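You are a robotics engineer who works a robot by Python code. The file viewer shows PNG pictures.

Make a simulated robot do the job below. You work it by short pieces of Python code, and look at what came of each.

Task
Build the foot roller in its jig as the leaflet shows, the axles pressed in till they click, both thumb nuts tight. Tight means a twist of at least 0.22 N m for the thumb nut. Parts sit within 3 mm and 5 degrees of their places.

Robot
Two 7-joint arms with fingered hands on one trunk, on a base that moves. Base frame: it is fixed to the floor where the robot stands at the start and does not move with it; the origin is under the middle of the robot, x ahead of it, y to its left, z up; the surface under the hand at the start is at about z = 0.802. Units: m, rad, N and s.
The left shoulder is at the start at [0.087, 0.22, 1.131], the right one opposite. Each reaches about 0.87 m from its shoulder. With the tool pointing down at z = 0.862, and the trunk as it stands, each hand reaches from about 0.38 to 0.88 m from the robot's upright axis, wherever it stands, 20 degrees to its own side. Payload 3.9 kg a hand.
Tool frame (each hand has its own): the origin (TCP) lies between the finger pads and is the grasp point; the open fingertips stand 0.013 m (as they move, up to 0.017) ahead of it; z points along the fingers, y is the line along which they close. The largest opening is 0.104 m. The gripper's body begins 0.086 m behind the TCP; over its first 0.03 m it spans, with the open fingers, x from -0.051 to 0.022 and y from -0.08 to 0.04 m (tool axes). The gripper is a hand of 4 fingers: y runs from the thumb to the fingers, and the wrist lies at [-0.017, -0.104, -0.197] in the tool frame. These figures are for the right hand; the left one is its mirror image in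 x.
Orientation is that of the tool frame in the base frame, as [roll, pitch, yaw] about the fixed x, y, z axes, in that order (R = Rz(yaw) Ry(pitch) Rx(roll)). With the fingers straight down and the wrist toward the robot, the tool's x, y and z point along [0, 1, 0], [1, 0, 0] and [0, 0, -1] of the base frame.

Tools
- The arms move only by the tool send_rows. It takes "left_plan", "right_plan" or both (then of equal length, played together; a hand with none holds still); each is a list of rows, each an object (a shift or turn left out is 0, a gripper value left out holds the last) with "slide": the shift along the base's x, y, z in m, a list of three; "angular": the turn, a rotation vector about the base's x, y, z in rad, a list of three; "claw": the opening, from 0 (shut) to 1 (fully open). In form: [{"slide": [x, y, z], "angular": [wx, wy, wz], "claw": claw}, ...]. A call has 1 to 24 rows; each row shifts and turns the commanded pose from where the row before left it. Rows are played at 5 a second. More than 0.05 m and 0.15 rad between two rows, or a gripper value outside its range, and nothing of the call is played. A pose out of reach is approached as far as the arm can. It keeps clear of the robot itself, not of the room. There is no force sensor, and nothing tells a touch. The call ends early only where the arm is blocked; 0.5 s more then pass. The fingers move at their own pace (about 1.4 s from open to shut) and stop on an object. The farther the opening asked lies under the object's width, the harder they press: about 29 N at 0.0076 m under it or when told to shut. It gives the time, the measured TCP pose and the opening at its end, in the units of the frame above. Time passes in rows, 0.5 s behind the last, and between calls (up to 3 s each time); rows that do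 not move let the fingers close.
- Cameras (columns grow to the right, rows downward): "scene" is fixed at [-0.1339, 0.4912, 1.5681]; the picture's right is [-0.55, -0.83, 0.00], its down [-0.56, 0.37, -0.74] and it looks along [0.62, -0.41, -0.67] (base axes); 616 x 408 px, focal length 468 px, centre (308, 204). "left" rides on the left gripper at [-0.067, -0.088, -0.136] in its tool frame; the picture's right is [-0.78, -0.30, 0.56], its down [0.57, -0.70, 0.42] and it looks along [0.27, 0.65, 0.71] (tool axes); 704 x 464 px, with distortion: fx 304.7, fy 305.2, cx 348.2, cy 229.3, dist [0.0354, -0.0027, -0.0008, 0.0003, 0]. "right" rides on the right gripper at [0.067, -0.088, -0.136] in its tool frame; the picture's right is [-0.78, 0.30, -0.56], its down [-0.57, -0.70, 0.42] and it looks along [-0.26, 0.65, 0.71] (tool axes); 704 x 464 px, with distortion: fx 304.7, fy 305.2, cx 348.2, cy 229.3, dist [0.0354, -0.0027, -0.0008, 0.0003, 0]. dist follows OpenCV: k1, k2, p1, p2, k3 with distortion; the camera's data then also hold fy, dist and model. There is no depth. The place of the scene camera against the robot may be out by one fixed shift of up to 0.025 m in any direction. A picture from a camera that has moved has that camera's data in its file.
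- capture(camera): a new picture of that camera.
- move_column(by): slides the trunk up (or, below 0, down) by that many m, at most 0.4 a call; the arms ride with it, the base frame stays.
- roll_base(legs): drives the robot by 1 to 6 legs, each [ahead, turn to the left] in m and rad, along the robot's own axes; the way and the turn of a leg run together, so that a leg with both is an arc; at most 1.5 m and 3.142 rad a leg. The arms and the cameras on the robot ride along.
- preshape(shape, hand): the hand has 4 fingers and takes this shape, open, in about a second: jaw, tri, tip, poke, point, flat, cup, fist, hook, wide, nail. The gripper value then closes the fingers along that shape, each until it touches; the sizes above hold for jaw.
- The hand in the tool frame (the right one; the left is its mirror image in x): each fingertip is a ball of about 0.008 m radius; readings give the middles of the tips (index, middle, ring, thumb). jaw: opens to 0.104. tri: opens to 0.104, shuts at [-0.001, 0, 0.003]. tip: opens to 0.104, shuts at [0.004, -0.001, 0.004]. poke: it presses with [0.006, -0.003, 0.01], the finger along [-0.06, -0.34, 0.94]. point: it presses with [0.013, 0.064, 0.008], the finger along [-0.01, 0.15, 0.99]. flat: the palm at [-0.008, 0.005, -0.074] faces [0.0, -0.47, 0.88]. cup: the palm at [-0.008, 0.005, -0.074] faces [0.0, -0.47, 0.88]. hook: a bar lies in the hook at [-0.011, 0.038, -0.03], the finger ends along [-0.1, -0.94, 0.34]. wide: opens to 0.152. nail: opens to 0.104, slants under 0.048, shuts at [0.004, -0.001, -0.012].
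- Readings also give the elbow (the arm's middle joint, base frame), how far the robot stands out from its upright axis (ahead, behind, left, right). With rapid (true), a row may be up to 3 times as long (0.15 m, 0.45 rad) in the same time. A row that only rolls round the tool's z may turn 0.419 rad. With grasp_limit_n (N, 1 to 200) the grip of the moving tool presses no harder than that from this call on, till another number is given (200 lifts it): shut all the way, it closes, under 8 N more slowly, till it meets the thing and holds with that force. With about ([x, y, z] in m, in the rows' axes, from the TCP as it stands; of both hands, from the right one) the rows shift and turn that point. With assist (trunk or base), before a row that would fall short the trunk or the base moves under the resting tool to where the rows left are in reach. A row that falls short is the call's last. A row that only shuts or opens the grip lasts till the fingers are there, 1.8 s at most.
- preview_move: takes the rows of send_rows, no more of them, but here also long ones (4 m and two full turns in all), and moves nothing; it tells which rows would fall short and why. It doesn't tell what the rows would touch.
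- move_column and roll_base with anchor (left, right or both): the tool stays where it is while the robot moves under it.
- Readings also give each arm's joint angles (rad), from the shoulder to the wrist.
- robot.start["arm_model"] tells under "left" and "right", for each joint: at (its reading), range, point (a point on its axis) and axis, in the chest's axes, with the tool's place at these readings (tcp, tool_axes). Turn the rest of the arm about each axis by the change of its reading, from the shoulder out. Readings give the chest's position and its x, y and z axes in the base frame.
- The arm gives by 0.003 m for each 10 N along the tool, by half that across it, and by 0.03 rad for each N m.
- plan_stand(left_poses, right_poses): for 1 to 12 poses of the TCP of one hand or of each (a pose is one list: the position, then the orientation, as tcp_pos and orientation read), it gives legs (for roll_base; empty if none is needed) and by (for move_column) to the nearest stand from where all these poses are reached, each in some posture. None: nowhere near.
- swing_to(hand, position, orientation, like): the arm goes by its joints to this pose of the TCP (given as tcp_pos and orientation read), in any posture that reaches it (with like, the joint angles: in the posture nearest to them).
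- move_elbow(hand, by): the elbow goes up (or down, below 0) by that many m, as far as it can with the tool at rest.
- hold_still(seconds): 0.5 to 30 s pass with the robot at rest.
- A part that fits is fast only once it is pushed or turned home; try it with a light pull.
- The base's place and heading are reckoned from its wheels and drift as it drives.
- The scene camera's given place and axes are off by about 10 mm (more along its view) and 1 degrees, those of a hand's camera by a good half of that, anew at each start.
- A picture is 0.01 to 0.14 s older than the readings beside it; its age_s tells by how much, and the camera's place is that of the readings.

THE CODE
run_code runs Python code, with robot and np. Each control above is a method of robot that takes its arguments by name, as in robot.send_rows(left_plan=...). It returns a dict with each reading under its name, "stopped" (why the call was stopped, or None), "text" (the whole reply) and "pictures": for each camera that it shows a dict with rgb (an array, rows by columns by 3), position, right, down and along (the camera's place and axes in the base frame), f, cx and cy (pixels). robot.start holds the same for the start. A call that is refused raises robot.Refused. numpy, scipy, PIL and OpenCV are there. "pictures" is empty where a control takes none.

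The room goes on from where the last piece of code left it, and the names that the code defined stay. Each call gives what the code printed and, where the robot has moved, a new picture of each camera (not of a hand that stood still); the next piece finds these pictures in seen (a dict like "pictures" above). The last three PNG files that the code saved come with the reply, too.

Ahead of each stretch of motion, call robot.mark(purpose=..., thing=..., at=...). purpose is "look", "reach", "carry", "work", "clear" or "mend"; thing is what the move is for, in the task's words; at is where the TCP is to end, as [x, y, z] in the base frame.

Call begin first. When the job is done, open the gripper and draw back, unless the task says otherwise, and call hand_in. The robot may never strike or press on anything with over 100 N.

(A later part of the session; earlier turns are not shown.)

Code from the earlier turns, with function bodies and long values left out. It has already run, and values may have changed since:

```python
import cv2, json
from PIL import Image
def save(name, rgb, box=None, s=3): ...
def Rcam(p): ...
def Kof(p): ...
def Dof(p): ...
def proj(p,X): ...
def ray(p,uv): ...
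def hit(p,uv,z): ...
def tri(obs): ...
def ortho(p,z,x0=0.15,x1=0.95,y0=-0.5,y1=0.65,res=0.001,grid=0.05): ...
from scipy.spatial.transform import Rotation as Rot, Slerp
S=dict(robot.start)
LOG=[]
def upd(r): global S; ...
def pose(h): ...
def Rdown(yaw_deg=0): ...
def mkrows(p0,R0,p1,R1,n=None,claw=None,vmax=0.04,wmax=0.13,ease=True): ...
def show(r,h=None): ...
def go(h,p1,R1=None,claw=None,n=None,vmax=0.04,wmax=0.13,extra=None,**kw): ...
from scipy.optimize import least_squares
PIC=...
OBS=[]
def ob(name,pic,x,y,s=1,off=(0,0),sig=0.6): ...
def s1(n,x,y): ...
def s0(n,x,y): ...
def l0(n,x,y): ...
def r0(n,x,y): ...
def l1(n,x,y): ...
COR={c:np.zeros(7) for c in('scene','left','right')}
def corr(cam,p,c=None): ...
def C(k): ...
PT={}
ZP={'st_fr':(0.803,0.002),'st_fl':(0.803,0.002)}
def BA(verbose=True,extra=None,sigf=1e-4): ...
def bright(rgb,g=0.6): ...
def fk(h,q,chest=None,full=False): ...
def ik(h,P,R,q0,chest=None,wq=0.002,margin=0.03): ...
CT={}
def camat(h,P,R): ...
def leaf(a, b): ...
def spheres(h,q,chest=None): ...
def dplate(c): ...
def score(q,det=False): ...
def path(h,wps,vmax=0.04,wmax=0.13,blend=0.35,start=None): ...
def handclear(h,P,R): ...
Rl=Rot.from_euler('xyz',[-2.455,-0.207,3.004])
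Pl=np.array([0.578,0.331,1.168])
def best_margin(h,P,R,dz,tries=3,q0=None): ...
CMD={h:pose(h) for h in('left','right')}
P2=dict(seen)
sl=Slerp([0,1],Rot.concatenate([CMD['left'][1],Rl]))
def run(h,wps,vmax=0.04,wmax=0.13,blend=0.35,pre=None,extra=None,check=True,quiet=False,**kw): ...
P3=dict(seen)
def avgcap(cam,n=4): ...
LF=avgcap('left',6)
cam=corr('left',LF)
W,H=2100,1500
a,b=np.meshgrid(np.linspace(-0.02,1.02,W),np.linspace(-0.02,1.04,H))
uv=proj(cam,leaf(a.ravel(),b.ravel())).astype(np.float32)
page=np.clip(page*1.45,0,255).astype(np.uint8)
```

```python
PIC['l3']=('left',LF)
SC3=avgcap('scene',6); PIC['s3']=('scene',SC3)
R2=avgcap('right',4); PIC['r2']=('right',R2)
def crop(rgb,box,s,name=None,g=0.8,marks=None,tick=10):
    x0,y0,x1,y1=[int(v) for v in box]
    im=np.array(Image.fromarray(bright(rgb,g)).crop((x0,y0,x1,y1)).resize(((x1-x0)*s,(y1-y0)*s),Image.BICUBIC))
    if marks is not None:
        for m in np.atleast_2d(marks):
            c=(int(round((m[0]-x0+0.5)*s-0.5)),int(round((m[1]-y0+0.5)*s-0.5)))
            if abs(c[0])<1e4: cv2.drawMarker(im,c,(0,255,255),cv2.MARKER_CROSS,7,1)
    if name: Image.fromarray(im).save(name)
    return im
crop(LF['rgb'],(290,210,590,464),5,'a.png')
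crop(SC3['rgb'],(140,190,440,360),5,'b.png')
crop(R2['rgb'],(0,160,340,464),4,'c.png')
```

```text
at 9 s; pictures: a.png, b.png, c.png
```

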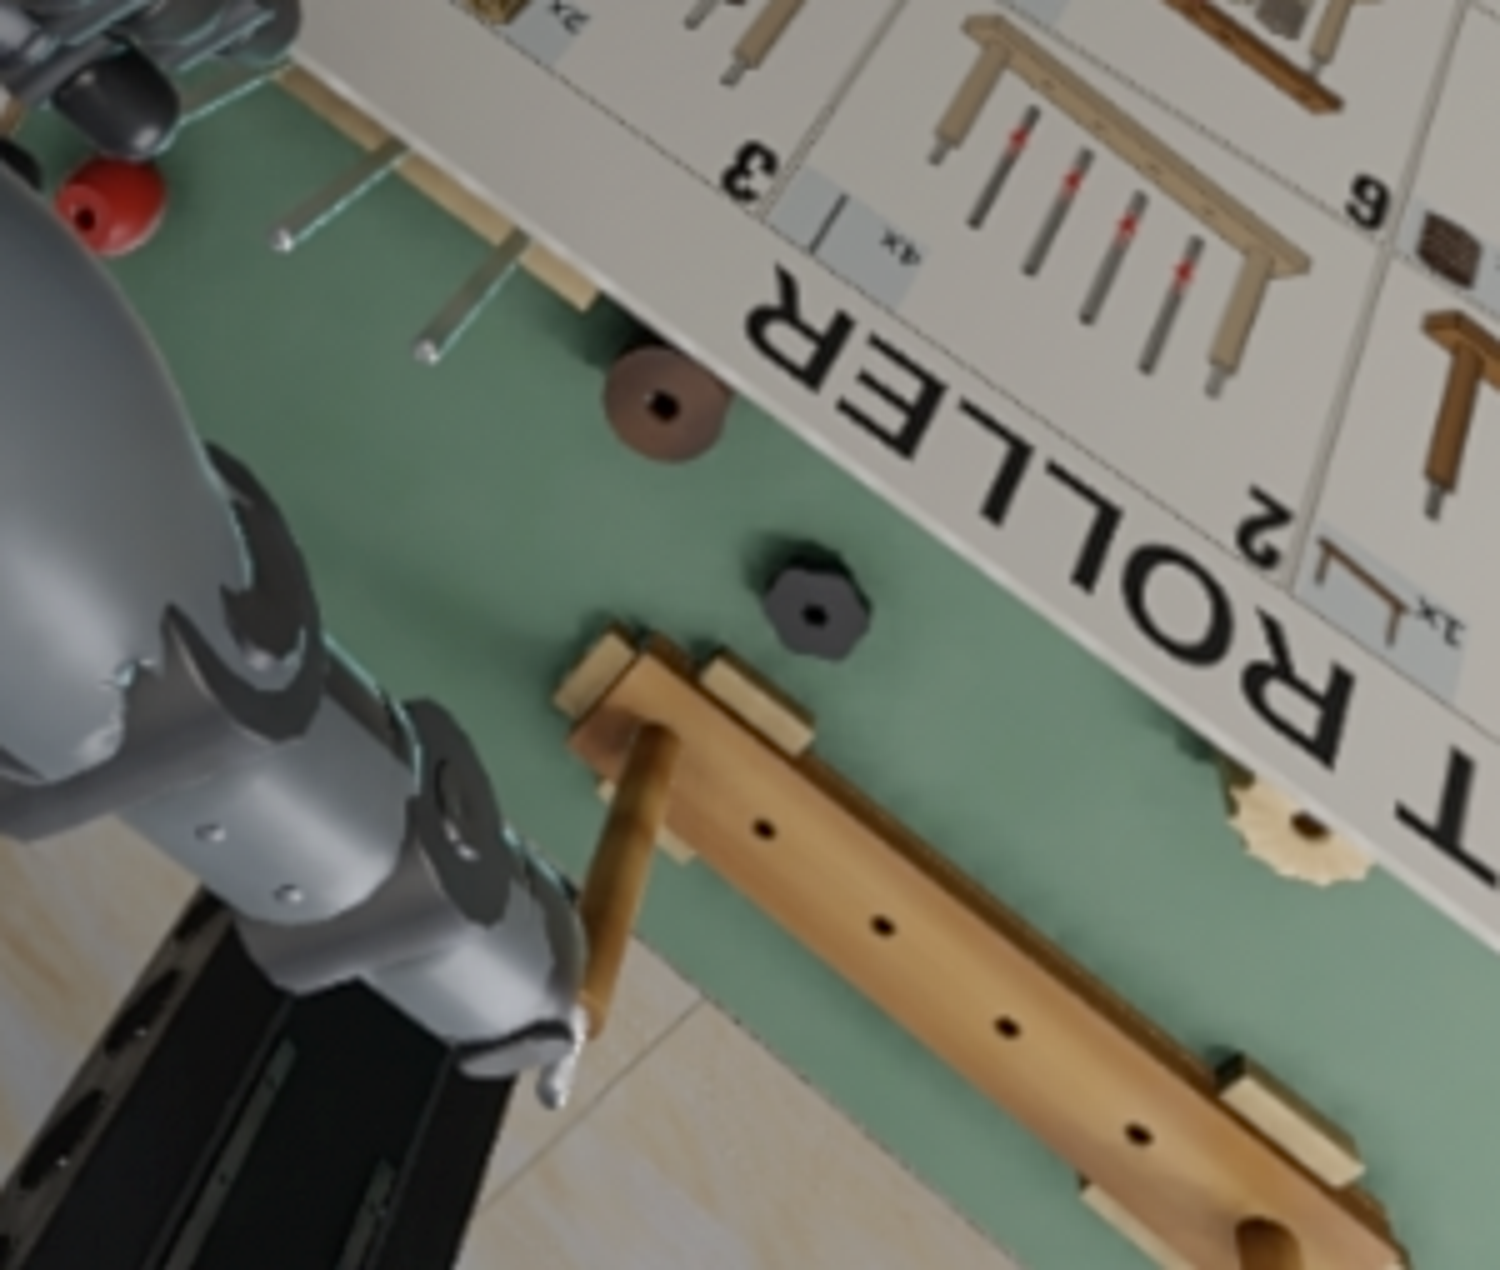

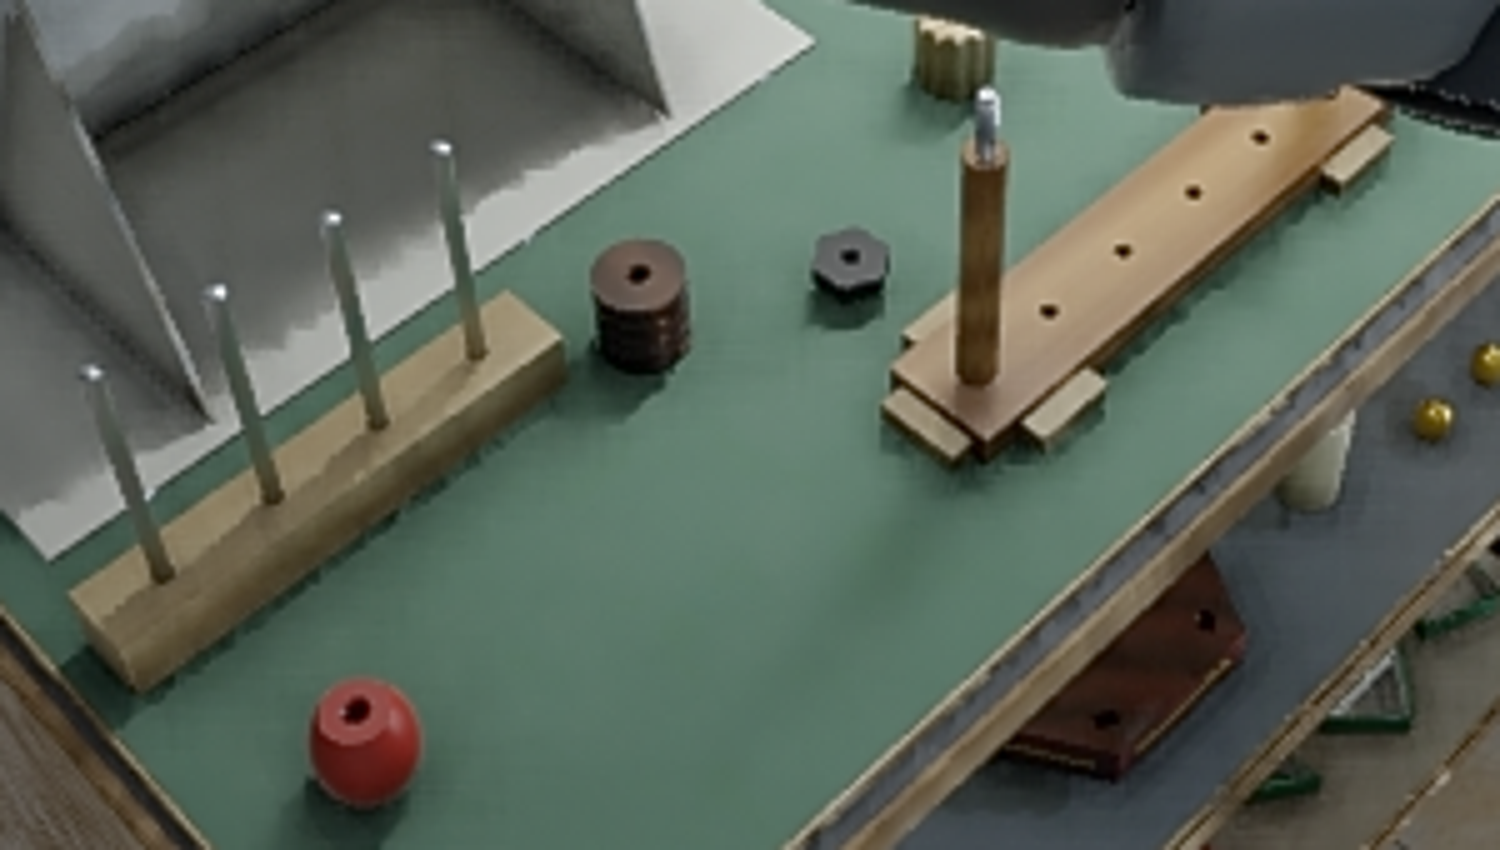

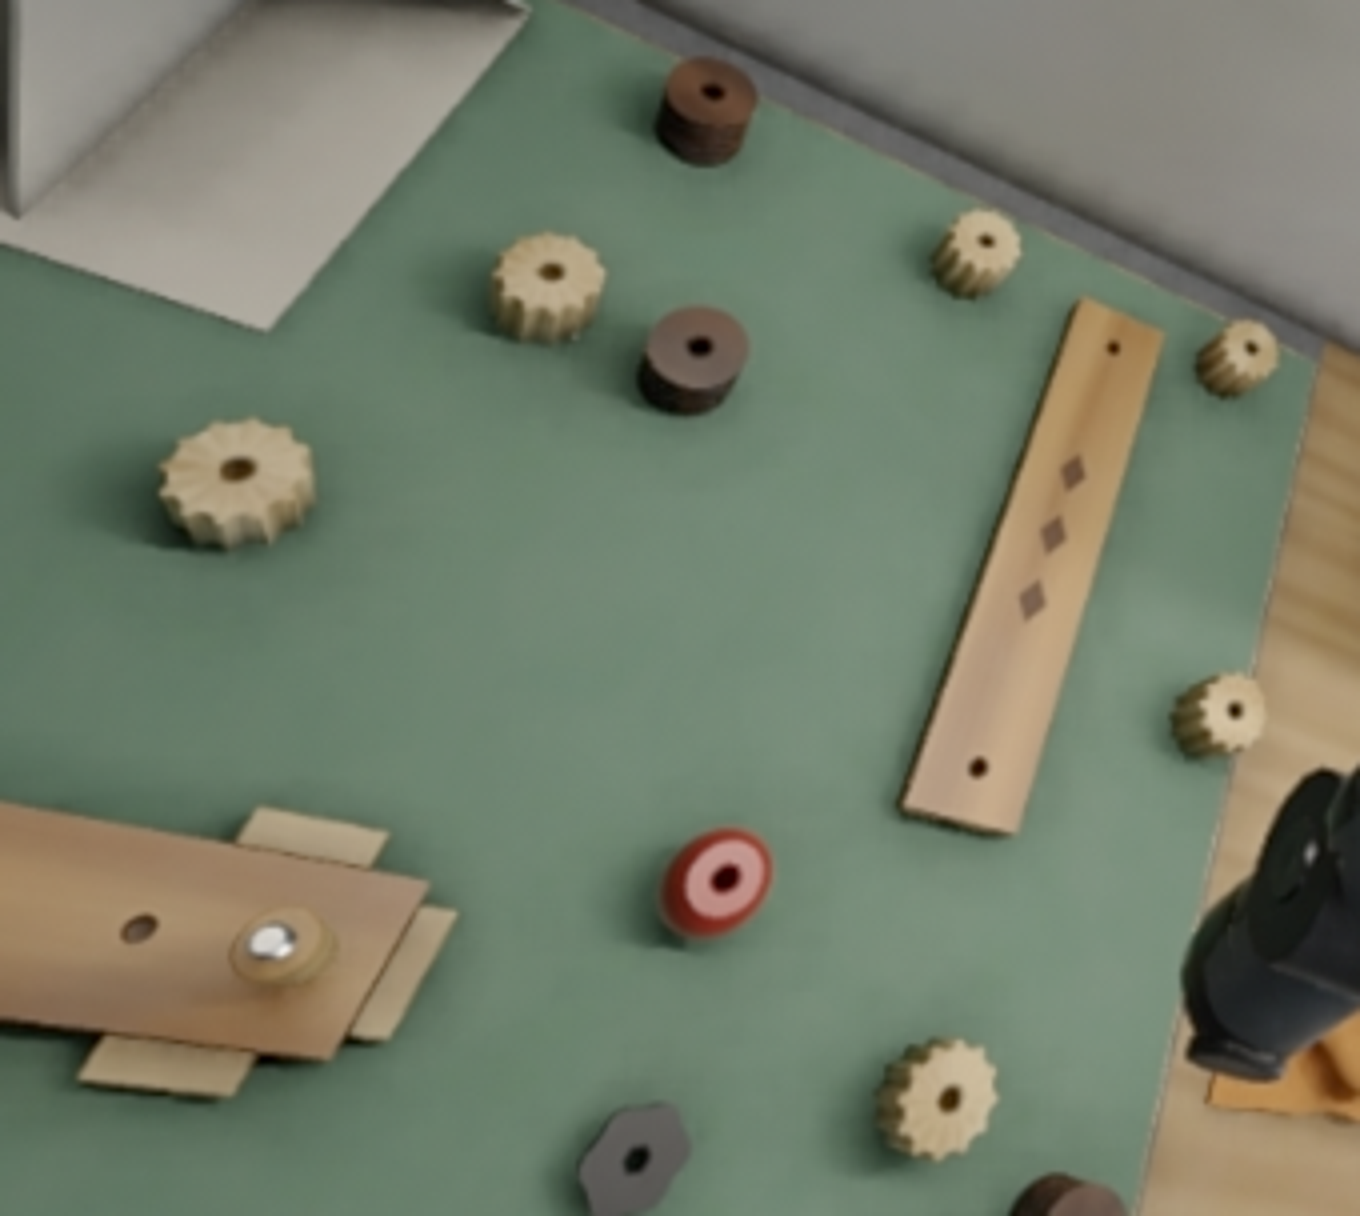

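```python
def add(pic,s,off,d,sig=0.5):
    for n,(x,y) in d.items():
        OBS[:]=[o for o in OBS if not(o[0]==n and o[1]==pic)]
        ob(n,pic,x,y,s,off,sig)
add('l3',5,(290,210),dict(rL=(86,218),ax3=(283,238),ax4=(427,350),dF=(664,405),nutL=(814,614),h1=(764,829),h2=(883,925),h3=(1007,1026),h4=(1139,1134),studL=(553,1098),bc_fl=(648,654),bc_nl=(569,741)))
add('s3',5,(140,190),dict(rL=(356,710),ax1=(92,373),ax2=(216,293),ax3=(332,219),ax4=(441,149),ab1=(163,575),ab2=(273,497),ab3=(378,423),ab4=(477,353),dF=(639,273),nutL=(851,257),h1=(1049,310),h2=(1123,250),h3=(1193,192),h4=(1260,137),studL=(988,95),st_fr=(815,41),st_fl=(49,560),bc_fl=(894,372),bc_nl=(986,440)),0.4)
add('r2',4,(0,160),dict(dA=(713,91),lB=(986,241),lC=(552,272),dD=(700,346),lE=(237,468),railF=(1113,347),railN=(978,767),lH=(1251,347),lI=(1235,710),rR=(726,877),lG=(950,1099),nutR=(637,1159),h4=(140,928),studR=(270,942),st_fr=(268,331),dia1=(1073,472),dia2=(1053,534),dia3=(1032,600),bc_fr=(430,883),bc_nr=(330,1060)))
add('s0',2.5,(0,0),dict(lH=(899,240),lI=(1061,293),dJ=(1231,378),nutR=(1128,473)),0.6)
add('r0',2,(0,0),dict(dia1=(614,495),dia2=(604,531),dia3=(594,570),bc_fr=(219,738),bc_nr=(150,862)),0.6)
add('l1',2.2,(0,0),dict(ax3=(967,514),ab1=(897,684),ab2=(964,640),ab3=(1034,596),ab4=(1108,548)),0.8)
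ZP['dJ']=(0.843,0.001)
from scipy.sparse import lil_matrix
PC={}
def C(k):
    q=corr(*PIC[k])
    if k in PC: q=corr(None,q,np.append(PC[k],0))
    return q
def BA(verbose=True,extra=None,sigf=1e-4,sp=0.0006,sr=0.0015,only=None):
    names=sorted({o[0] for o in OBS}); cams=['scene','left','right']
    byp={}
    for o in OBS: byp.setdefault(o[1],[]).append(o)
    pics=[p for p in byp if PIC[p][0]!='scene']
    X0=[]
    for n in names:
        o=[(C(p),uv) for nn,p,uv,s in OBS if nn==n]
        X0.append(PT[n] if n in PT else (tri(o)[0] if len(o)>1 else hit(o[0][0],o[0][1],ZP.get(n,(0.84,))[0])))
    nP=21+6*len(pics)
    x0=np.concatenate([np.concatenate([COR[c] for c in cams])]+[PC.get(p,np.zeros(6)) for p in pics]+[np.ravel(X0)])
    pri={'scene':np.array([.018,.018,.022,.015,.015,.015,sigf]),'left':np.array([.004,.004,.005,.008,.008,.008,sigf])}; pri['right']=pri['left']
    idx={n:i for i,n in enumerate(names)}; pidx={p:i for i,p in enumerate(pics)}
    pre={p:([idx[o[0]] for o in os_],np.array([o[2] for o in os_]),np.array([o[3] for o in os_])[:,None]) for p,os_ in byp.items()}
    def res(x,det=False):
        cc={c:x[7*i:7*i+7] for i,c in enumerate(cams)}; X=x[nP:].reshape(-1,3); out=[];D=[]
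        for p,os_ in byp.items():
            c=cc[PIC[p][0]].copy()
            if p in pidx: c[:6]+=x[21+6*pidx[p]:27+6*pidx[p]]
            q=corr(PIC[p][0],PIC[p][1],c); ii,uv,sg=pre[p]
            e=proj(q,X[ii])-uv
            out.append((e/sg).ravel())
            if det: D+=[(o[0],p,np.round(ee,1)) for o,ee in zip(os_,e)]
        if det: return D
        for c in cams: out.append(cc[c]/pri[c])
        out.append((x[21:nP].reshape(-1,6)/np.array([sp]*3+[sr]*3)).ravel())
        for n,(z,s) in ZP.items():
            if n in idx: out.append([(X[idx[n],2]-z)/s])
        if extra: out.append(extra({n:X[i] for n,i in idx.items()},cc))
        return np.concatenate(out)
    sol=least_squares(res,x0,loss='soft_l1',f_scale=2,x_scale=0.01,max_nfev=25)
    for i,c in enumerate(cams): COR[c]=sol.x[7*i:7*i+7]
    for p,i in pidx.items(): PC[p]=sol.x[21+6*i:27+6*i]
    for n,i in idx.items(): PT[n]=sol.x[nP+3*i:nP+3+3*i]
    cov=np.linalg.pinv(sol.jac.T@sol.jac); sd=np.sqrt(np.diag(cov))
    if verbose:
        print('cost',round(sol.cost,1),len(OBS))
        for i,c in enumerate(cams): print(c,np.round(COR[c],4),np.round(sd[7*i:7*i+7],4))
        for n,i in idx.items():
            if only is None or any(n.startswith(o) for o in only): print(n,np.round(PT[n],4),np.round(sd[nP+3*i:nP+3+3*i]*1000,1))
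        print([d for d in res(sol.x,True) if np.abs(d[2]).max()>1.2])
BA()
for a,b in[('h1','h2'),('h2','h3'),('h3','h4'),('studL','studR'),('railF','railN'),('ax1','ax2'),('ax2','ax3'),('ax3','ax4'),('bc_fl','bc_nl'),('bc_fl','bc_fr')]: print(a,b,np.linalg.norm(PT[a]-PT[b]).round(4),np.degrees(np.arctan2(*(PT[a]-PT[b])[[1,0]])).round(1))
```

```text
cost 17.9 119
scene [-0.0176 -0.0008 -0.0052 -0.0211 -0.0144  0.0054 -0.    ] [0.0042 0.0038 0.0044 0.0034 0.0039 0.0041 0.0001]
left [ 0.0052 -0.001  -0.003   0.003   0.0021 -0.0013 -0.    ] [0.0022 0.0015 0.0021 0.0036 0.0035 0.0031 0.0001]
right [-0.0019  0.0048  0.0051 -0.0076 -0.0033 -0.0176  0.    ] [0.0026 0.0026 0.0026 0.0039 0.0042 0.0041 0.0001]
ab1 [0.4457 0.4526 0.8325] [2.2 1.8 3.1]
ab2 [0.458  0.4032 0.83  ] [2.3 1.6 3.3]
ab3 [0.4673 0.3539 0.8313] [2.5 1.6 3.6]
ab4 [0.4776 0.3048 0.8317] [2.7 1.6 3.9]
ax1 [0.4464 0.4515 0.9504] [1.8 1.6 2.3]
ax2 [0.4562 0.4021 0.9515] [1.9 1.5 2.5]
ax3 [0.4662 0.3532 0.9511] [1.3 1.4 2. ]
ax4 [0.4763 0.3044 0.9515] [1.2 1.4 2. ]
bc_fl [0.384  0.1616 0.818 ] [1.5 1.6 2.2]
bc_fr [ 0.4416 -0.1125  0.8469] [ 2.5  2.2 31.9]
bc_nl [0.3337 0.1513 0.8192] [1.6 1.7 2.2]
bc_nr [ 0.3874 -0.1222  0.7537] [ 3.1  2.2 57. ]
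dA [0.7678 0.0204 0.8457] [2.  1.7 2.4]
dD [ 0.6547 -0.0559  0.8455] [1.6 1.7 2.2]
dF [0.4682 0.2331 0.8449] [1.2 1.4 2. ]
dJ [ 0.4279 -0.4029  0.843 ] [3.8 4.7 1. ]
dia1 [ 0.7125 -0.2358  0.822 ] [5.3 2.8 8.8]
dia2 [ 0.6785 -0.2439  0.8193] [4.9 2.9 9.1]
dia3 [ 0.6436 -0.252   0.8185] [4.5 3.  9.3]
h1 [0.3731 0.0908 0.8215] [1.6 1.7 2.2]
h2 [0.3829 0.0436 0.8211] [1.6 1.8 2.3]
h3 [ 0.3928 -0.0031  0.8214] [1.6 1.9 2.3]
h4 [ 0.4027 -0.0504  0.8214] [1.6 1.8 2.1]
lB [ 0.7871 -0.126   0.845 ] [2.3 2.1 2.5]
lC [0.6491 0.0092 0.8444] [1.5 1.6 2. ]
lE [0.5276 0.0306 0.8446] [1.3 1.5 2. ]
lG [ 0.4483 -0.3219  0.841 ] [2.3 2.7 3.6]
lH [ 0.8296 -0.2846  0.8475] [4.  3.1 4.4]
lI [ 0.6406 -0.3688  0.8435] [3.  3.2 4.2]
nutL [0.4454 0.1432 0.8211] [1.2 1.4 2. ]
nutR [ 0.3958 -0.2293  0.8228] [2.  2.3 3.2]
rL [0.3446 0.4173 0.8443] [1.6 1.7 2.1]
rR [ 0.4799 -0.1972  0.8449] [1.9 2.1 2.9]
railF [ 0.7909 -0.2181  0.8224] [2.6 2.5 2.8]
railN [ 0.5631 -0.2694  0.8209] [2.2 2.4 3.3]
st_br [0.7684 0.1122 0.806 ] [2.5 1.8 3.3]
st_fl [0.5005 0.4856 0.803 ] [2.  1.9 1.7]
st_fr [0.5834 0.0733 0.8051] [1.3 1.5 1.8]
st_tr [0.624  0.0813 1.0679] [4.  2.2 4. ]
studL [0.3641 0.1342 0.9779] [1.5 1.7 2.2]
studR [ 0.4122 -0.0956  0.9779] [1.7 1.8 2.6]
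[]
h1 h2 0.0481 101.8
h2 h3 0.0478 102.0
h3 h4 0.0483 101.7
studL studR 0.2348 101.8
railF railN 0.2335 12.7
ax1 ax2 0.0504 101.2
ax2 ax3 0.05 101.6
ax3 ax4 0.0498 101.6
bc_fl bc_nl 0.0514 11.6
bc_fl bc_fr 0.2816 101.9
at 9 s; pictures: none, as the robot has not moved
```

```python
robot.mark(purpose='reach',thing='axle',at=[0.476,0.304,0.935])
r=upd(robot.preshape(shape='tri',hand='left')); print(r['left_fingertips'],r['left_opening'])
YAW=11.8
RA=Rdown(YAW)
sl=Slerp([0,1],Rot.concatenate([CMD['left'][1],RA]))
a=PT['ax4']
wps=[([0.545,0.32,1.19],sl(0.7),0.6),([a[0]-0.005,a[1],1.12],RA,0.3),([a[0],a[1],0.985],RA,0.3)]
rows,poses=path('left',wps)
print(len(rows),[tuple(map(float,handclear('left',*p))) for p in poses])
print(robot.preview_move(left_plan=rows)['text'])
```

```text
[[-0.0124, 0.0593, 0.0029], [0.0113, 0.0601, 0.0038], [0.0302, -0.0073, -0.0485], [-0.0001, -0.0605, 0.0008]] 0.1037
16 [(0.048, 0.046), (0.055, 0.049), (0.072, 0.056), (0.09, 0.063), (0.099, 0.068), (0.1, 0.07), (0.103, 0.075), (0.108, 0.08), (0.116, 0.086), (0.133, 0.083), (0.16, 0.07), (0.19, 0.057), (0.217, 0.048), (0.222, 0.037), (0.22, 0.049), (0.219, 0.034), (0.218, 0.041)]
every row is in reach
left fingertips at the last pose, as now bent (base frame): [[0.535, 0.305, 0.983], [0.531, 0.328, 0.982], [0.461, 0.333, 1.036], [0.416, 0.293, 0.985]]
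at 10 s; pictures: scene
```

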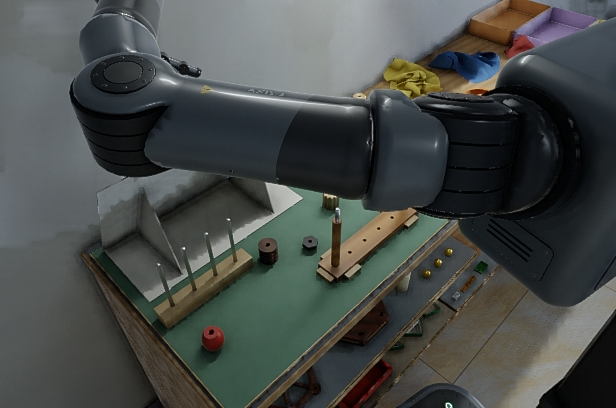

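```python
r=run('left',wps)
print(r['left_fingertips'])
def snap(key,cam,n=3):
    q=avgcap(cam,n); PIC[key]=(cam,q); return q
q=snap('l4','left')
crop(q['rgb'],(250,130,704,464),3,'a.png',marks=proj(C('l4'),[PT[k] for k in('ax1','ax2','ax3','ax4','ab4','ab3','dF','nutL','rL')]))
```

```text
16 rows; err mm [-2.8 -1.7  0.1] rot [ 0.003 -0.001  0.   ]
left [0.4735 0.3027 0.9851] [ 3.14  -0.003  1.777] open 0.0315 q [0.082, 1.511, -0.628, 2.351, 0.442, -1.031, 1.407] elb [0.104, 0.512, 1.2663]
t 14.6 stopped None chest [0.0001, 0.0, 1.3019]
[[-0.0083, 0.0231, 0.0043], [0.0107, 0.0231, 0.0043], [0.0301, -0.0065, -0.0544], [-0.0001, -0.024, 0.0025]]
at 15 s; pictures: scene, left, a.png
```

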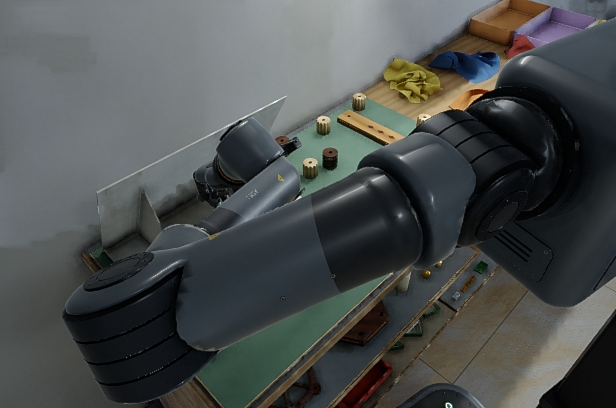

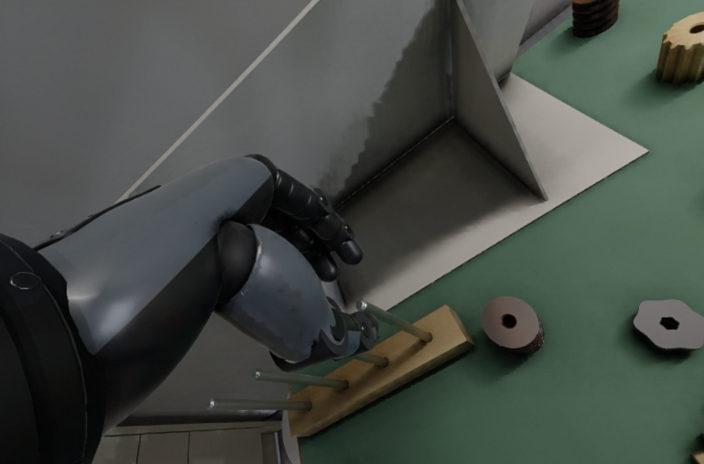

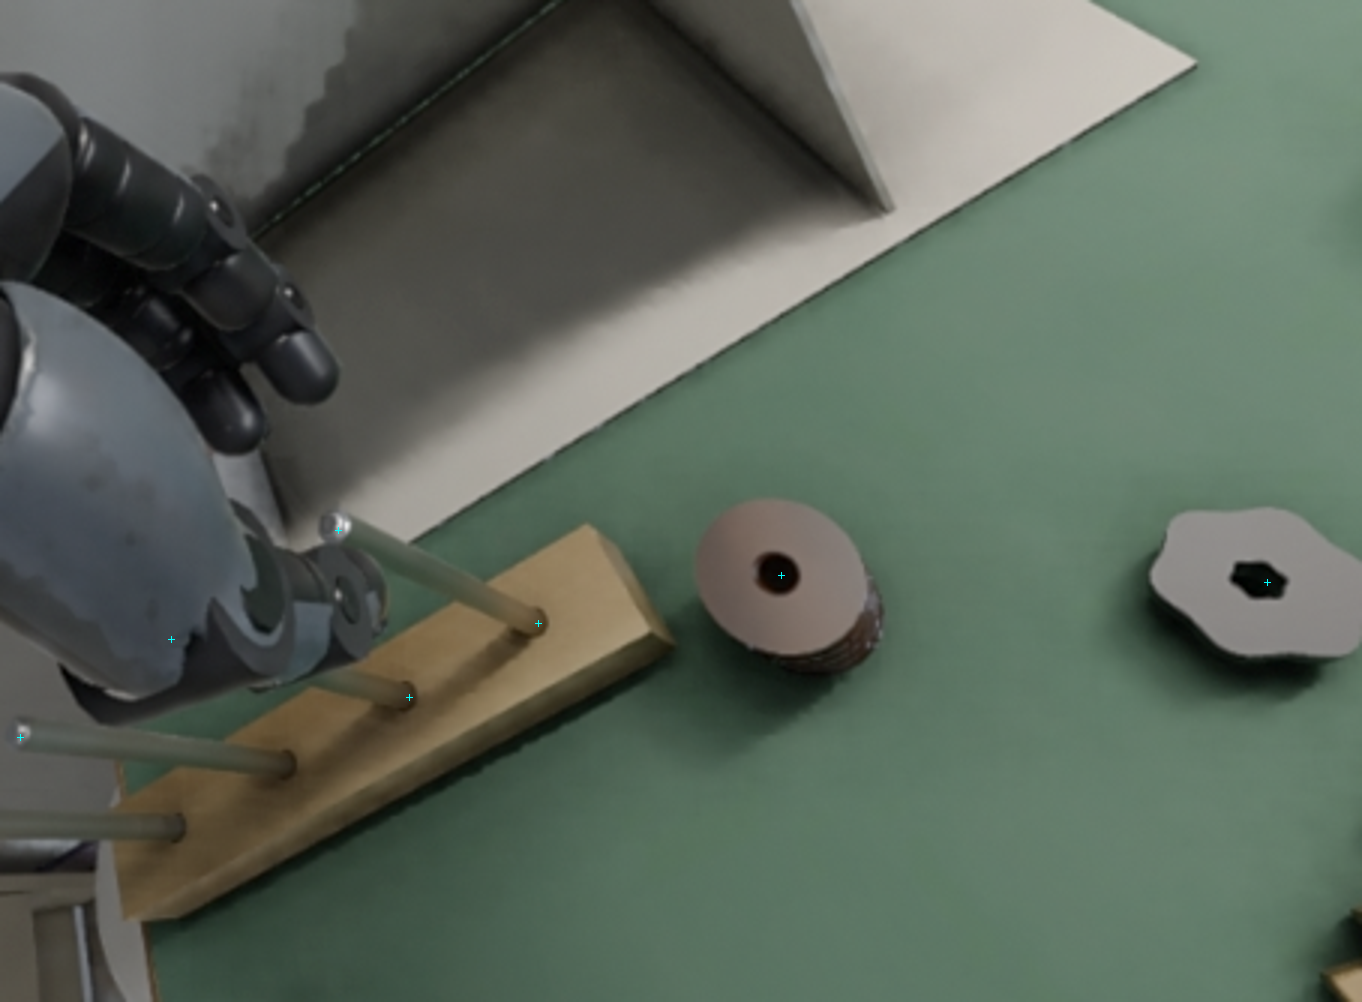

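```python
TP={'l4':(pose('left'),np.array(S['left_fingertips']))}
add('l4',3,(250,130),dict(dF=(778,573),nutL=(1259,580),st_fr=(1198,63),ab4=(533,621),ab3=(403,694),ab2=(284,764),ab1=(173,827)),0.5)
im1=crop(q['rgb'],(300,220,400,340),8,marks=proj(C('l4'),TP['l4'][0][0]+TP['l4'][0][1].apply(TP['l4'][1])),g=0.5)
im2=crop(q['rgb'],(190,320,290,440),8,g=0.6)
Image.fromarray(np.hstack([im1,im2])).save('a.png')
crop(q['rgb'],(560,0,704,100),6,'b.png',marks=proj(C('l4'),[PT['lC'],PT['dA']]))
```

```text
at 15 s; pictures: a.png, b.png
```

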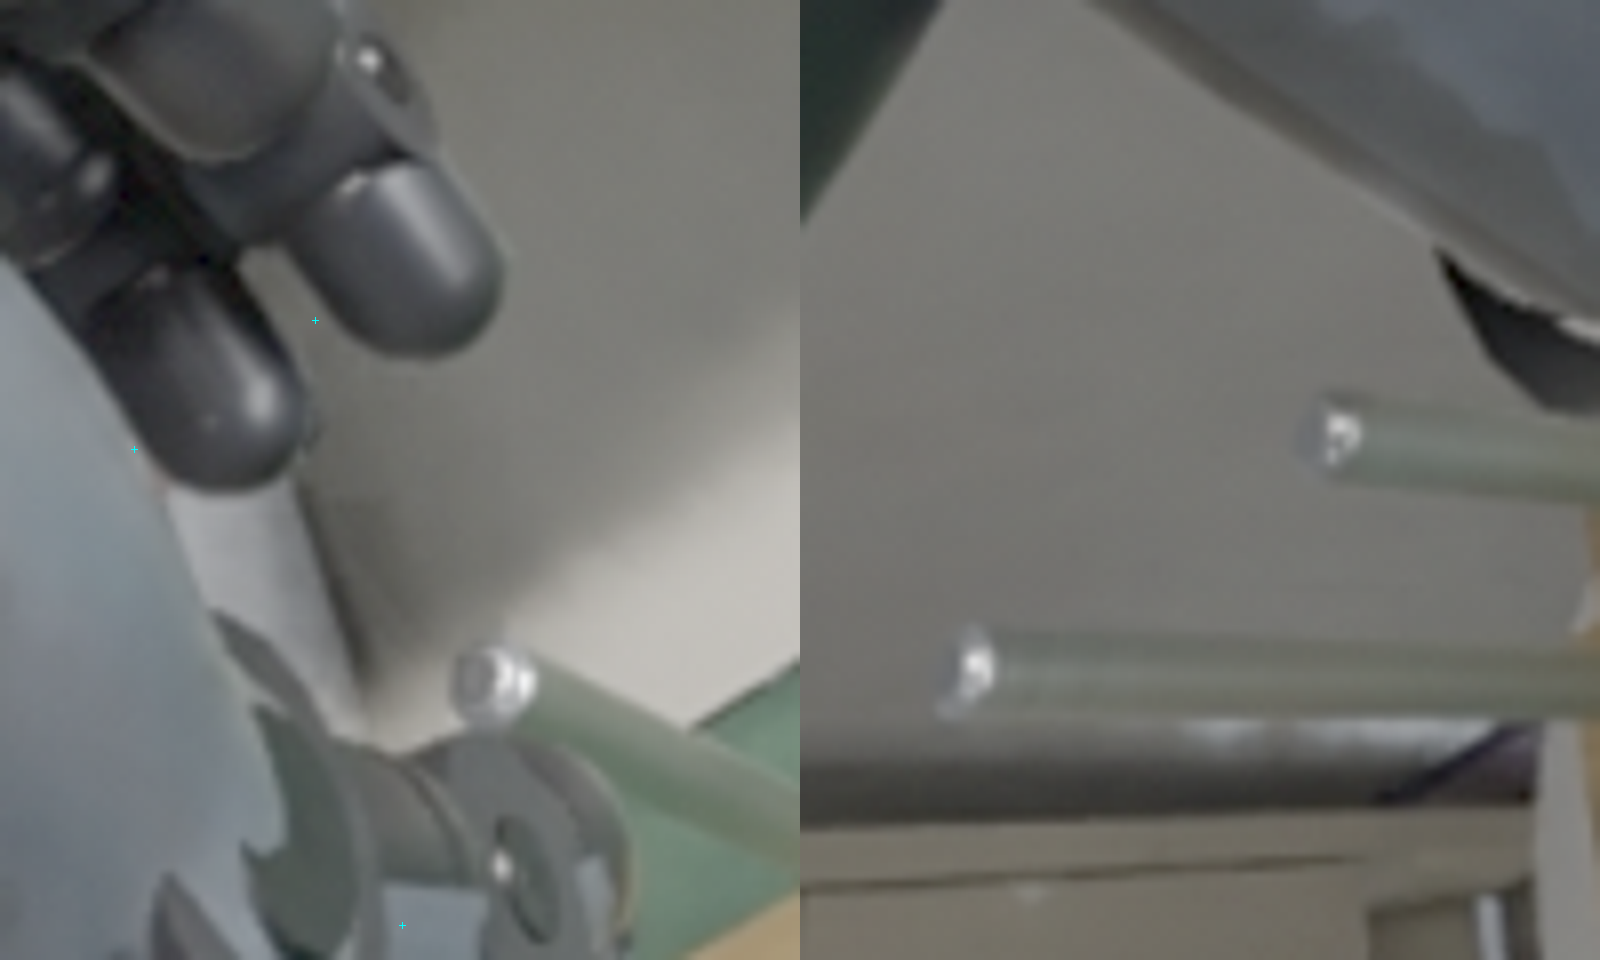

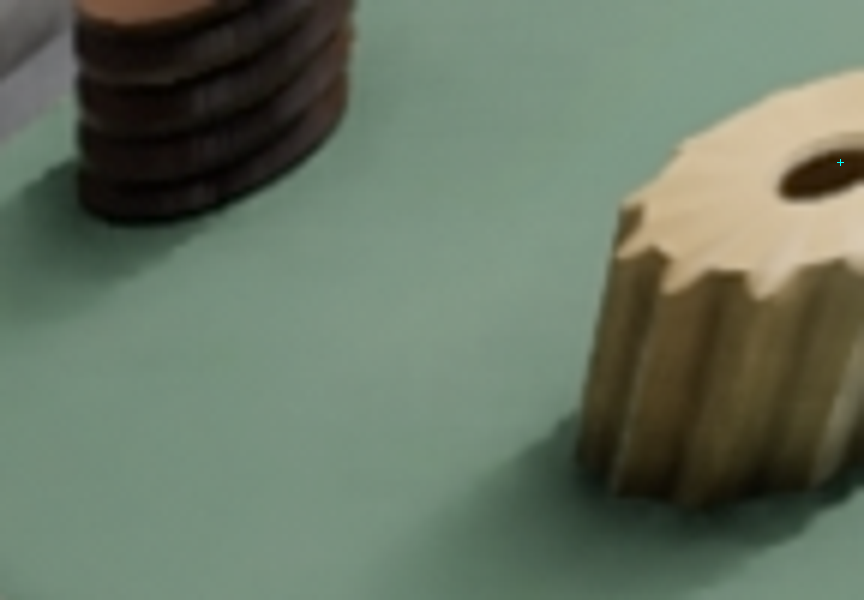

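```python
add('l4',8,(300,220),dict(ax4=(487,683)),0.6)
add('l4',8,(190,320),dict(ax2=(1327-800,437),ax1=(962-800,672)),0.8)
BA(only=['ax','ab','h','dF'])
ims=[]
for h,k in(('left','l0'),('right','r0')):
    p=np.array(robot.start[h+'_tcp_pos']);R=Rot.from_euler('xyz',robot.start[h+'_orientation'])
    X=p+R.apply(robot.start[h+'_fingertips'])
    m=np.vstack([proj(C(k),X)]); m0=proj(PIC[k][1],X); print(h,m,m0)
    ims.append(crop(PIC[k][1]['rgb'],(270,170,440,450),4,marks=m,g=0.5))
Image.fromarray(np.hstack(ims)).save('a.png')
```

```text
cost 21.5 129
scene [-0.0163 -0.0004 -0.0051 -0.0207 -0.0159  0.0073 -0.    ] [0.004  0.0036 0.0039 0.0032 0.0037 0.0038 0.0001]
left [ 0.0058 -0.0004 -0.0033  0.0041  0.0007 -0.002  -0.    ] [0.0021 0.0014 0.0018 0.0034 0.003  0.003  0.0001]
right [-0.002   0.0051  0.0051 -0.0068 -0.0033 -0.0172  0.    ] [0.0026 0.0026 0.0025 0.0039 0.0042 0.0041 0.0001]
ab1 [0.4468 0.453  0.8326] [1.6 1.6 2.1]
ab2 [0.457  0.4035 0.8324] [1.5 1.5 2.1]
ab3 [0.4676 0.3543 0.8321] [1.4 1.5 2.1]
ab4 [0.4776 0.305  0.8324] [1.3 1.4 2.2]
ax1 [0.4462 0.4514 0.9512] [1.5 1.5 2. ]
ax2 [0.4563 0.402  0.9516] [1.4 1.4 2. ]
ax3 [0.4664 0.3531 0.9513] [1.3 1.3 2. ]
ax4 [0.4765 0.3044 0.9518] [1.2 1.3 1.9]
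dF [0.4683 0.233  0.8449] [1.2 1.3 2. ]
h1 [0.3733 0.091  0.8213] [1.5 1.7 2.2]
h2 [0.3831 0.0439 0.8209] [1.5 1.8 2.3]
h3 [ 0.393  -0.0028  0.8211] [1.6 1.8 2.3]
h4 [ 0.4028 -0.0502  0.821 ] [1.5 1.7 2.1]
[]
left [[327.7268 214.1915]
 [303.3292 233.1633]
 [275.9666 249.8927]
 [371.3728 407.7592]] [[336.0258 211.7857]
 [311.0495 231.123 ]
 [283.2478 248.1439]
 [385.7566 408.8887]]
right [[364.6729 199.871 ]
 [390.0437 219.7821]
 [417.1692 237.959 ]
 [311.8259 396.294 ]] [[359.6119 209.5854]
 [384.8118 228.2577]
 [411.626  245.4239]
 [310.0416 404.5515]]
at 15 s; pictures: a.png
```

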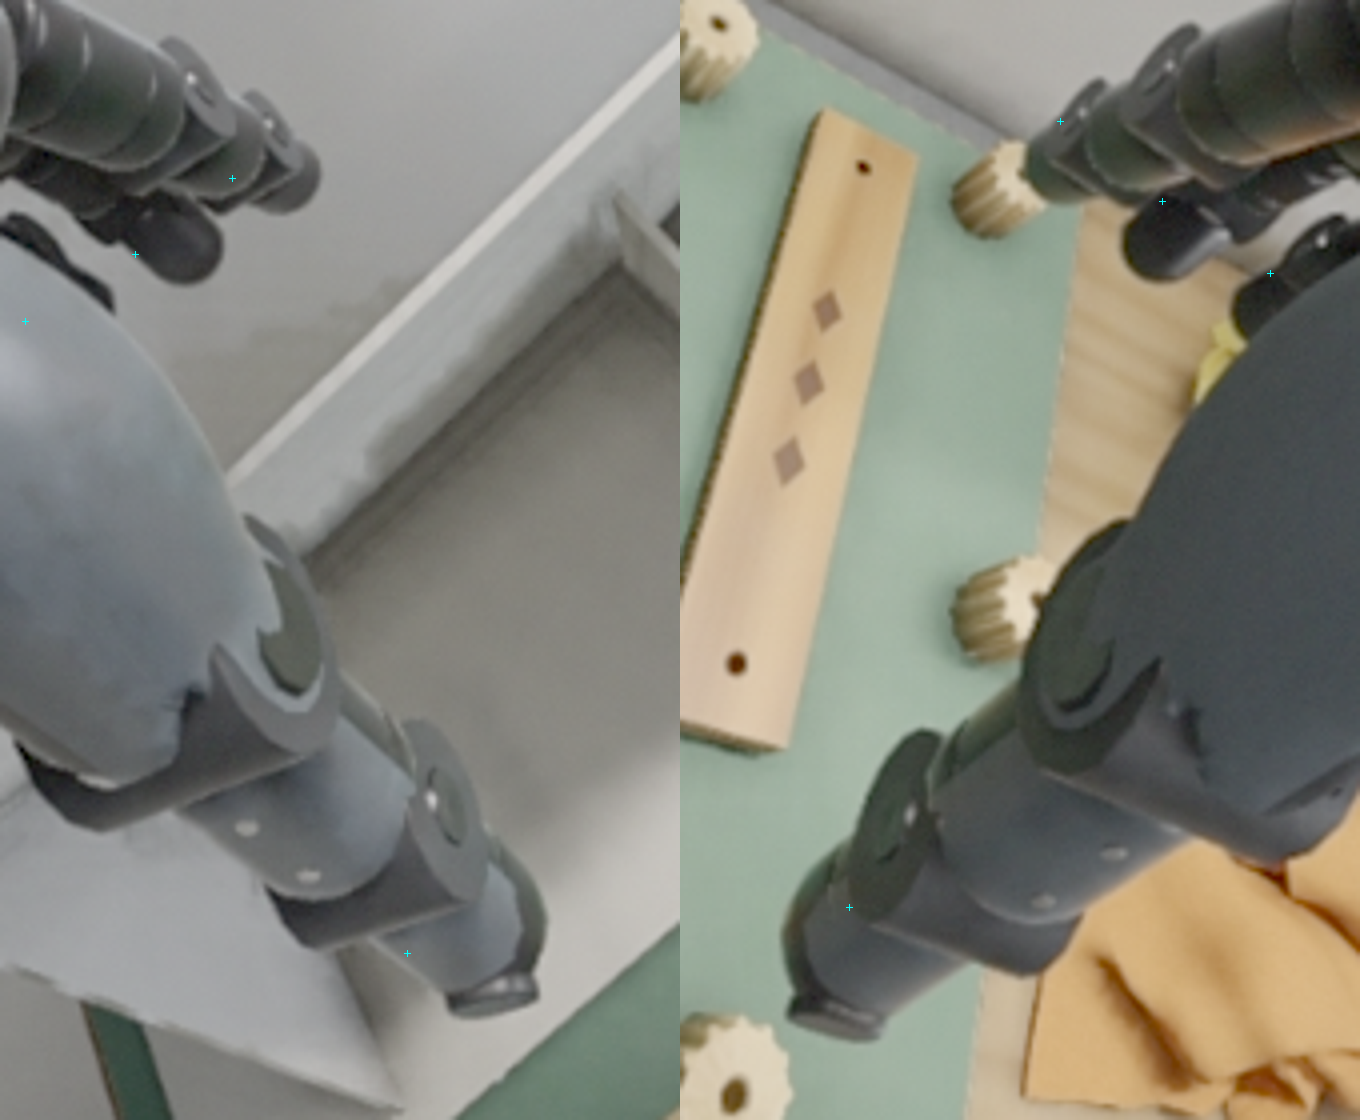

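```python
TOBS=[]  # (hand, point in tool frame, uv, sig)
def tob(h,X,x,y,s,off,sig=1.5): TOBS.append((h,np.array(X),np.array([(x+0.5)/s-0.5+off[0],(y+0.5)/s-0.5+off[1]]),sig))
fl=robot.start['left_fingertips'];fr=robot.start['right_fingertips']
tob('left',fl[0],287,178,4,(270,170),2);tob('left',fl[1],182,243,4,(270,170));tob('left',fl[3],490,935,4,(270,170),5)
tob('right',fr[0],377,172,4,(270,170),2);tob('right',fr[1],484,240,4,(270,170));tob('right',fr[2],588,310,4,(270,170),2);tob('right',fr[3],160,950,4,(270,170),5)
tob('left',TP['l4'][1][0],418,275,8,(300,220));tob('left',TP['l4'][1][1],222,410,8,(300,220))
for h in CT: CT[h]=(np.array([-0.067 if h=='left' else 0.067,-0.088,-0.136]),CT[h][1])
def toolcam(h,c=None):
    q=dict(PIC['l0' if h=='left' else 'r0'][1]); q['position']=CT[h][0]; q['right'],q['down'],q['along']=CT[h][1].T; return corr(h,q,c)
def ex(X,cc):
    tc={h:toolcam(h,cc[h]) for h in('left','right')}
    return np.concatenate([(proj(tc[h],P)[0]-uv)/s for h,P,uv,s in TOBS])
for sp,sr in((0.0006,0.0015),(0.0015,0.004)):
    BA(extra=ex,sp=sp,sr=sr,only=['ax4','ab4','h1','dF'])
    print(np.round(ex(None,COR),1)); print({k:np.round(v*1000,1) for k,v in PC.items()})
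# camera place in the tool frame according to each picture's readings
for k,i in (('l4',-1),):
    p,R=TP[k][0]; print(R.inv().apply(PIC[k][1]['position']-p),R.as_matrix().T@Rcam(PIC[k][1]))
```

```text
cost 34.7 129
scene [-0.0192 -0.0057 -0.0129 -0.0227 -0.0162  0.0027 -0.    ] [0.0036 0.0033 0.0024 0.0031 0.0035 0.0032 0.0001]
left [-0.0027 -0.0015 -0.007   0.0004  0.0033 -0.0045 -0.    ] [0.0008 0.0008 0.0012 0.0029 0.0028 0.0025 0.0001]
right [-0.0009 -0.0011 -0.0002 -0.0066 -0.0052 -0.0207 -0.    ] [0.0012 0.0011 0.0016 0.0037 0.0037 0.0027 0.0001]
ab4 [0.4761 0.3094 0.8393] [1.1 0.9 1.8]
ax4 [0.4751 0.309  0.9591] [0.8 0.7 1.1]
dF [0.467  0.2373 0.852 ] [0.8 0.8 1.4]
h1 [0.3724 0.0948 0.8286] [1.2 1.3 1.8]
[]
[-1.3 -1.  -0.6  0.3 -0.9 -0.4  0.6 -0.9 -0.7  0.2 -0.3  0.2  0.8 -0.4 -0.8  0.6  0.4 -0.1]
{'l0': array([ 0.1,  0. , -0. , -0.1,  0.1,  0.3]), 'r0': array([-0. ,  0. , -0.1,  0.3, -0.3, -0.5]), 'l1': array([ 0. ,  0.2,  0.3, -0.3, -0.4,  1.1]), 'l3': array([ 0.1, -0.5, -0.3,  1.2,  0.6, -0.3]), 'r2': array([ 0. ,  0.1, -0. , -0.8,  0.2,  0.1]), 'l4': array([ 0.5,  0.3, -0.1, -0.8,  0.8, -1.3])}
cost 28.4 129
scene [-0.02   -0.0032 -0.0138 -0.0224 -0.016   0.0032 -0.    ] [0.0042 0.004  0.0032 0.0039 0.0043 0.0042 0.0001]
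left [-0.0029 -0.0012 -0.0053  0.0006  0.0026 -0.0042 -0.    ] [0.001  0.001  0.0016 0.0042 0.004  0.0036 0.0001]
right [-0.0009 -0.0008  0.0015 -0.0053 -0.0049 -0.0191  0.    ] [0.0013 0.0012 0.002  0.0049 0.0049 0.0043 0.0001]
ab4 [0.4767 0.3105 0.8358] [1.7 1.4 2.2]
ax4 [0.4758 0.3101 0.9561] [1.3 1.2 1.5]
dF [0.4678 0.2382 0.8483] [1.4 1.3 1.9]
h1 [0.3729 0.0951 0.8247] [1.7 1.8 2.2]
[]
[-1.1 -1.2 -0.5  0.2 -0.7 -0.1  0.5 -1.  -0.6  0.1 -0.1  0.2  0.7 -0.  -0.5  0.5  0.6 -0.1]
{'l0': array([ 0.8,  0. ,  0.2, -0.6,  0.2,  0.7]), 'r0': array([-0.3,  0.6,  0.1, -0.9, -0.7, -2. ]), 'l1': array([ 0.4,  0.9,  0.5, -1.4,  0.3,  1.4]), 'l3': array([ 0.3, -2. , -1.8,  3.7,  2.8, -0.8]), 'r2': array([ 0.1,  0.5, -0.2, -2.1, -0.2, -0.9]), 'l4': array([ 1.1,  0.9,  0.5, -2. ,  1.8, -2.5])}
[-0.0682 -0.0869 -0.1371] [[-0.7751  0.5736  0.2647]
 [-0.2968 -0.7005  0.6491]
 [ 0.5577  0.4246  0.7131]]
at 15 s; pictures: none, as the robot has not moved
```

```python
import copy
def state(): return copy.deepcopy((COR,PC,PT))
def restore(s):
    for d,v in zip((COR,PC,PT),copy.deepcopy(s)): d.clear(); d.update(v)
st0=state()
print('--- f free'); BA(extra=ex,sigf=0.01,only=['ax4','ab4','h1','dF','st_f']); print(np.round(ex(None,COR),1))
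restore(st0)
keep=list(OBS); OBS[:]=[o for o in keep if o[1]!='l3']
print('--- no l3'); BA(extra=ex,only=['ax4','ab4','h1','dF','st_f']); print(np.round(ex(None,COR),1))
PC.pop('l3',None)
print([(o[0],np.round(proj(C('l3'),PT[o[0]])[0]-o[2],1)) for o in keep if o[1]=='l3'])
OBS[:]=keep; restore(st0)
for k,L in zip(('look',),(LOG,)):
    for l in L:
        P,RR=fk('left',l['left_joint angles'],l['chest position']); print(l['clock'],np.round((P-l['left_tcp_pos'])*1000,1),np.round((Rot.from_matrix(RR)*Rot.from_euler('xyz',l['left_orientation']).inv()).as_rotvec()*1000,1),l['robot x, y, heading'],l['chest axes'])
```

```text
--- f free
cost 34.5 129
scene [-0.0196 -0.0058 -0.01   -0.0228 -0.0159  0.0027 -0.0033] [0.0036 0.0034 0.0077 0.0034 0.0035 0.0032 0.0078]
left [-0.0026 -0.0014 -0.0064  0.0008  0.0029 -0.0045 -0.0022] [0.0008 0.0008 0.0018 0.0031 0.0029 0.0025 0.0053]
right [-0.001  -0.0011 -0.0001 -0.0067 -0.0046 -0.0207 -0.0008] [0.0012 0.0011 0.0022 0.0038 0.0041 0.0027 0.0063]
ab4 [0.4761 0.3095 0.8392] [1.1 0.9 1.8]
ax4 [0.4752 0.309  0.9591] [0.8 0.7 1.1]
dF [0.4671 0.2374 0.8519] [0.9 0.8 1.4]
h1 [0.3725 0.0948 0.8285] [1.2 1.3 1.8]
st_fl [0.5013 0.4906 0.8062] [1.9 1.2 2.1]
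st_fr [0.583  0.0777 0.8114] [1.1 1.1 1.7]
[]
[-1.3 -1.  -0.6  0.3 -0.9 -0.4  0.5 -0.9 -0.7  0.2 -0.3  0.2  0.8 -0.5 -0.8  0.6  0.4 -0.1]
--- no l3
cost 24.5 117
scene [-0.0212 -0.0015 -0.0145 -0.021  -0.018   0.0068 -0.    ] [0.0043 0.0041 0.0026 0.004  0.0043 0.0037 0.0001]
left [-0.0026 -0.0004 -0.0022  0.0034 -0.0003 -0.0035  0.    ] [0.001  0.001  0.0016 0.0041 0.004  0.0028 0.0001]
right [-0.0007 -0.0007  0.0031 -0.0045 -0.0057 -0.0171  0.    ] [0.0012 0.0011 0.0019 0.0041 0.0039 0.003  0.0001]
ab4 [0.4804 0.313  0.8339] [1.7 1.2 2.1]
ax4 [0.4791 0.3122 0.9545] [1.4 1.  1.7]
dF [0.4714 0.2403 0.846 ] [1.5 1.1 1.9]
h1 [0.1724 0.2646 1.1264] [1.4 2.2 1.3]
st_fl [0.5044 0.4952 0.8038] [2.1 1.6 1.8]
st_fr [0.5877 0.0798 0.8061] [1.7 1.2 1.9]
[]
[-1.  -1.5 -0.5 -0.  -0.4  0.6  0.5 -1.  -0.4  0.2  0.1  0.3  0.7  0.5 -0.1  0.5  0.8  0.1]
[('rL', array([ 1.5, -4.4])), ('ax3', array([ 2.4, -5.2])), ('ax4', array([ 3.1, -5. ])), ('dF', array([ 3.9, -4.2])), ('nutL', array([ 4.3, -3.6])), ('h1', array([-246.8,  122.9])), ('h2', array([-0.6, -0.5])), ('h3', array([ 35.9, -16. ])), ('h4', array([ 4.8, -2.5])), ('studL', array([-131.4,   62.3])), ('bc_fl', array([-4.9,  0.4])), ('bc_nl', array([-10. ,   3.6]))]
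2.2 [-0.2 -0.8 -1. ] [0.1 3.1 1.2] [0.0012, -0.0002, 0.002] [[1.0, 0.0002, -0.0003], [-0.0002, 1.0, 0.0001], [0.0003, -0.0001, 1.0]]
5.1 [-1.8 -0.2  0.7] [-0.4  1.3  0.6] [0.0012, -0.0002, 0.002] [[1.0, 0.0, -0.0002], [0.0, 1.0, 0.0], [0.0002, 0.0, 1.0]]
9.3 [-1.4  0.8  0.7] [-0.6  0.4 -1.4] [0.0012, -0.0002, 0.002] [[1.0, 0.0, -0.0002], [0.0, 1.0, -0.0001], [0.0002, 0.0001, 1.0]]
10.2 [-1.2  0.2  0.9] [-0.5 -0.4 -3.4] [0.0012, -0.0002, 0.002] [[1.0, 0.0, -0.0002], [0.0, 1.0, 0.0], [0.0002, 0.0, 1.0]]
14.6 [ 0.7 -0.2  0.2] [ 0.6  1.1 -0.4] [0.0012, -0.0002, 0.002] [[1.0, 0.0, -0.0002], [0.0, 1.0, -0.0003], [0.0002, 0.0003, 1.0]]
at 15 s; pictures: none, as the robot has not moved
```

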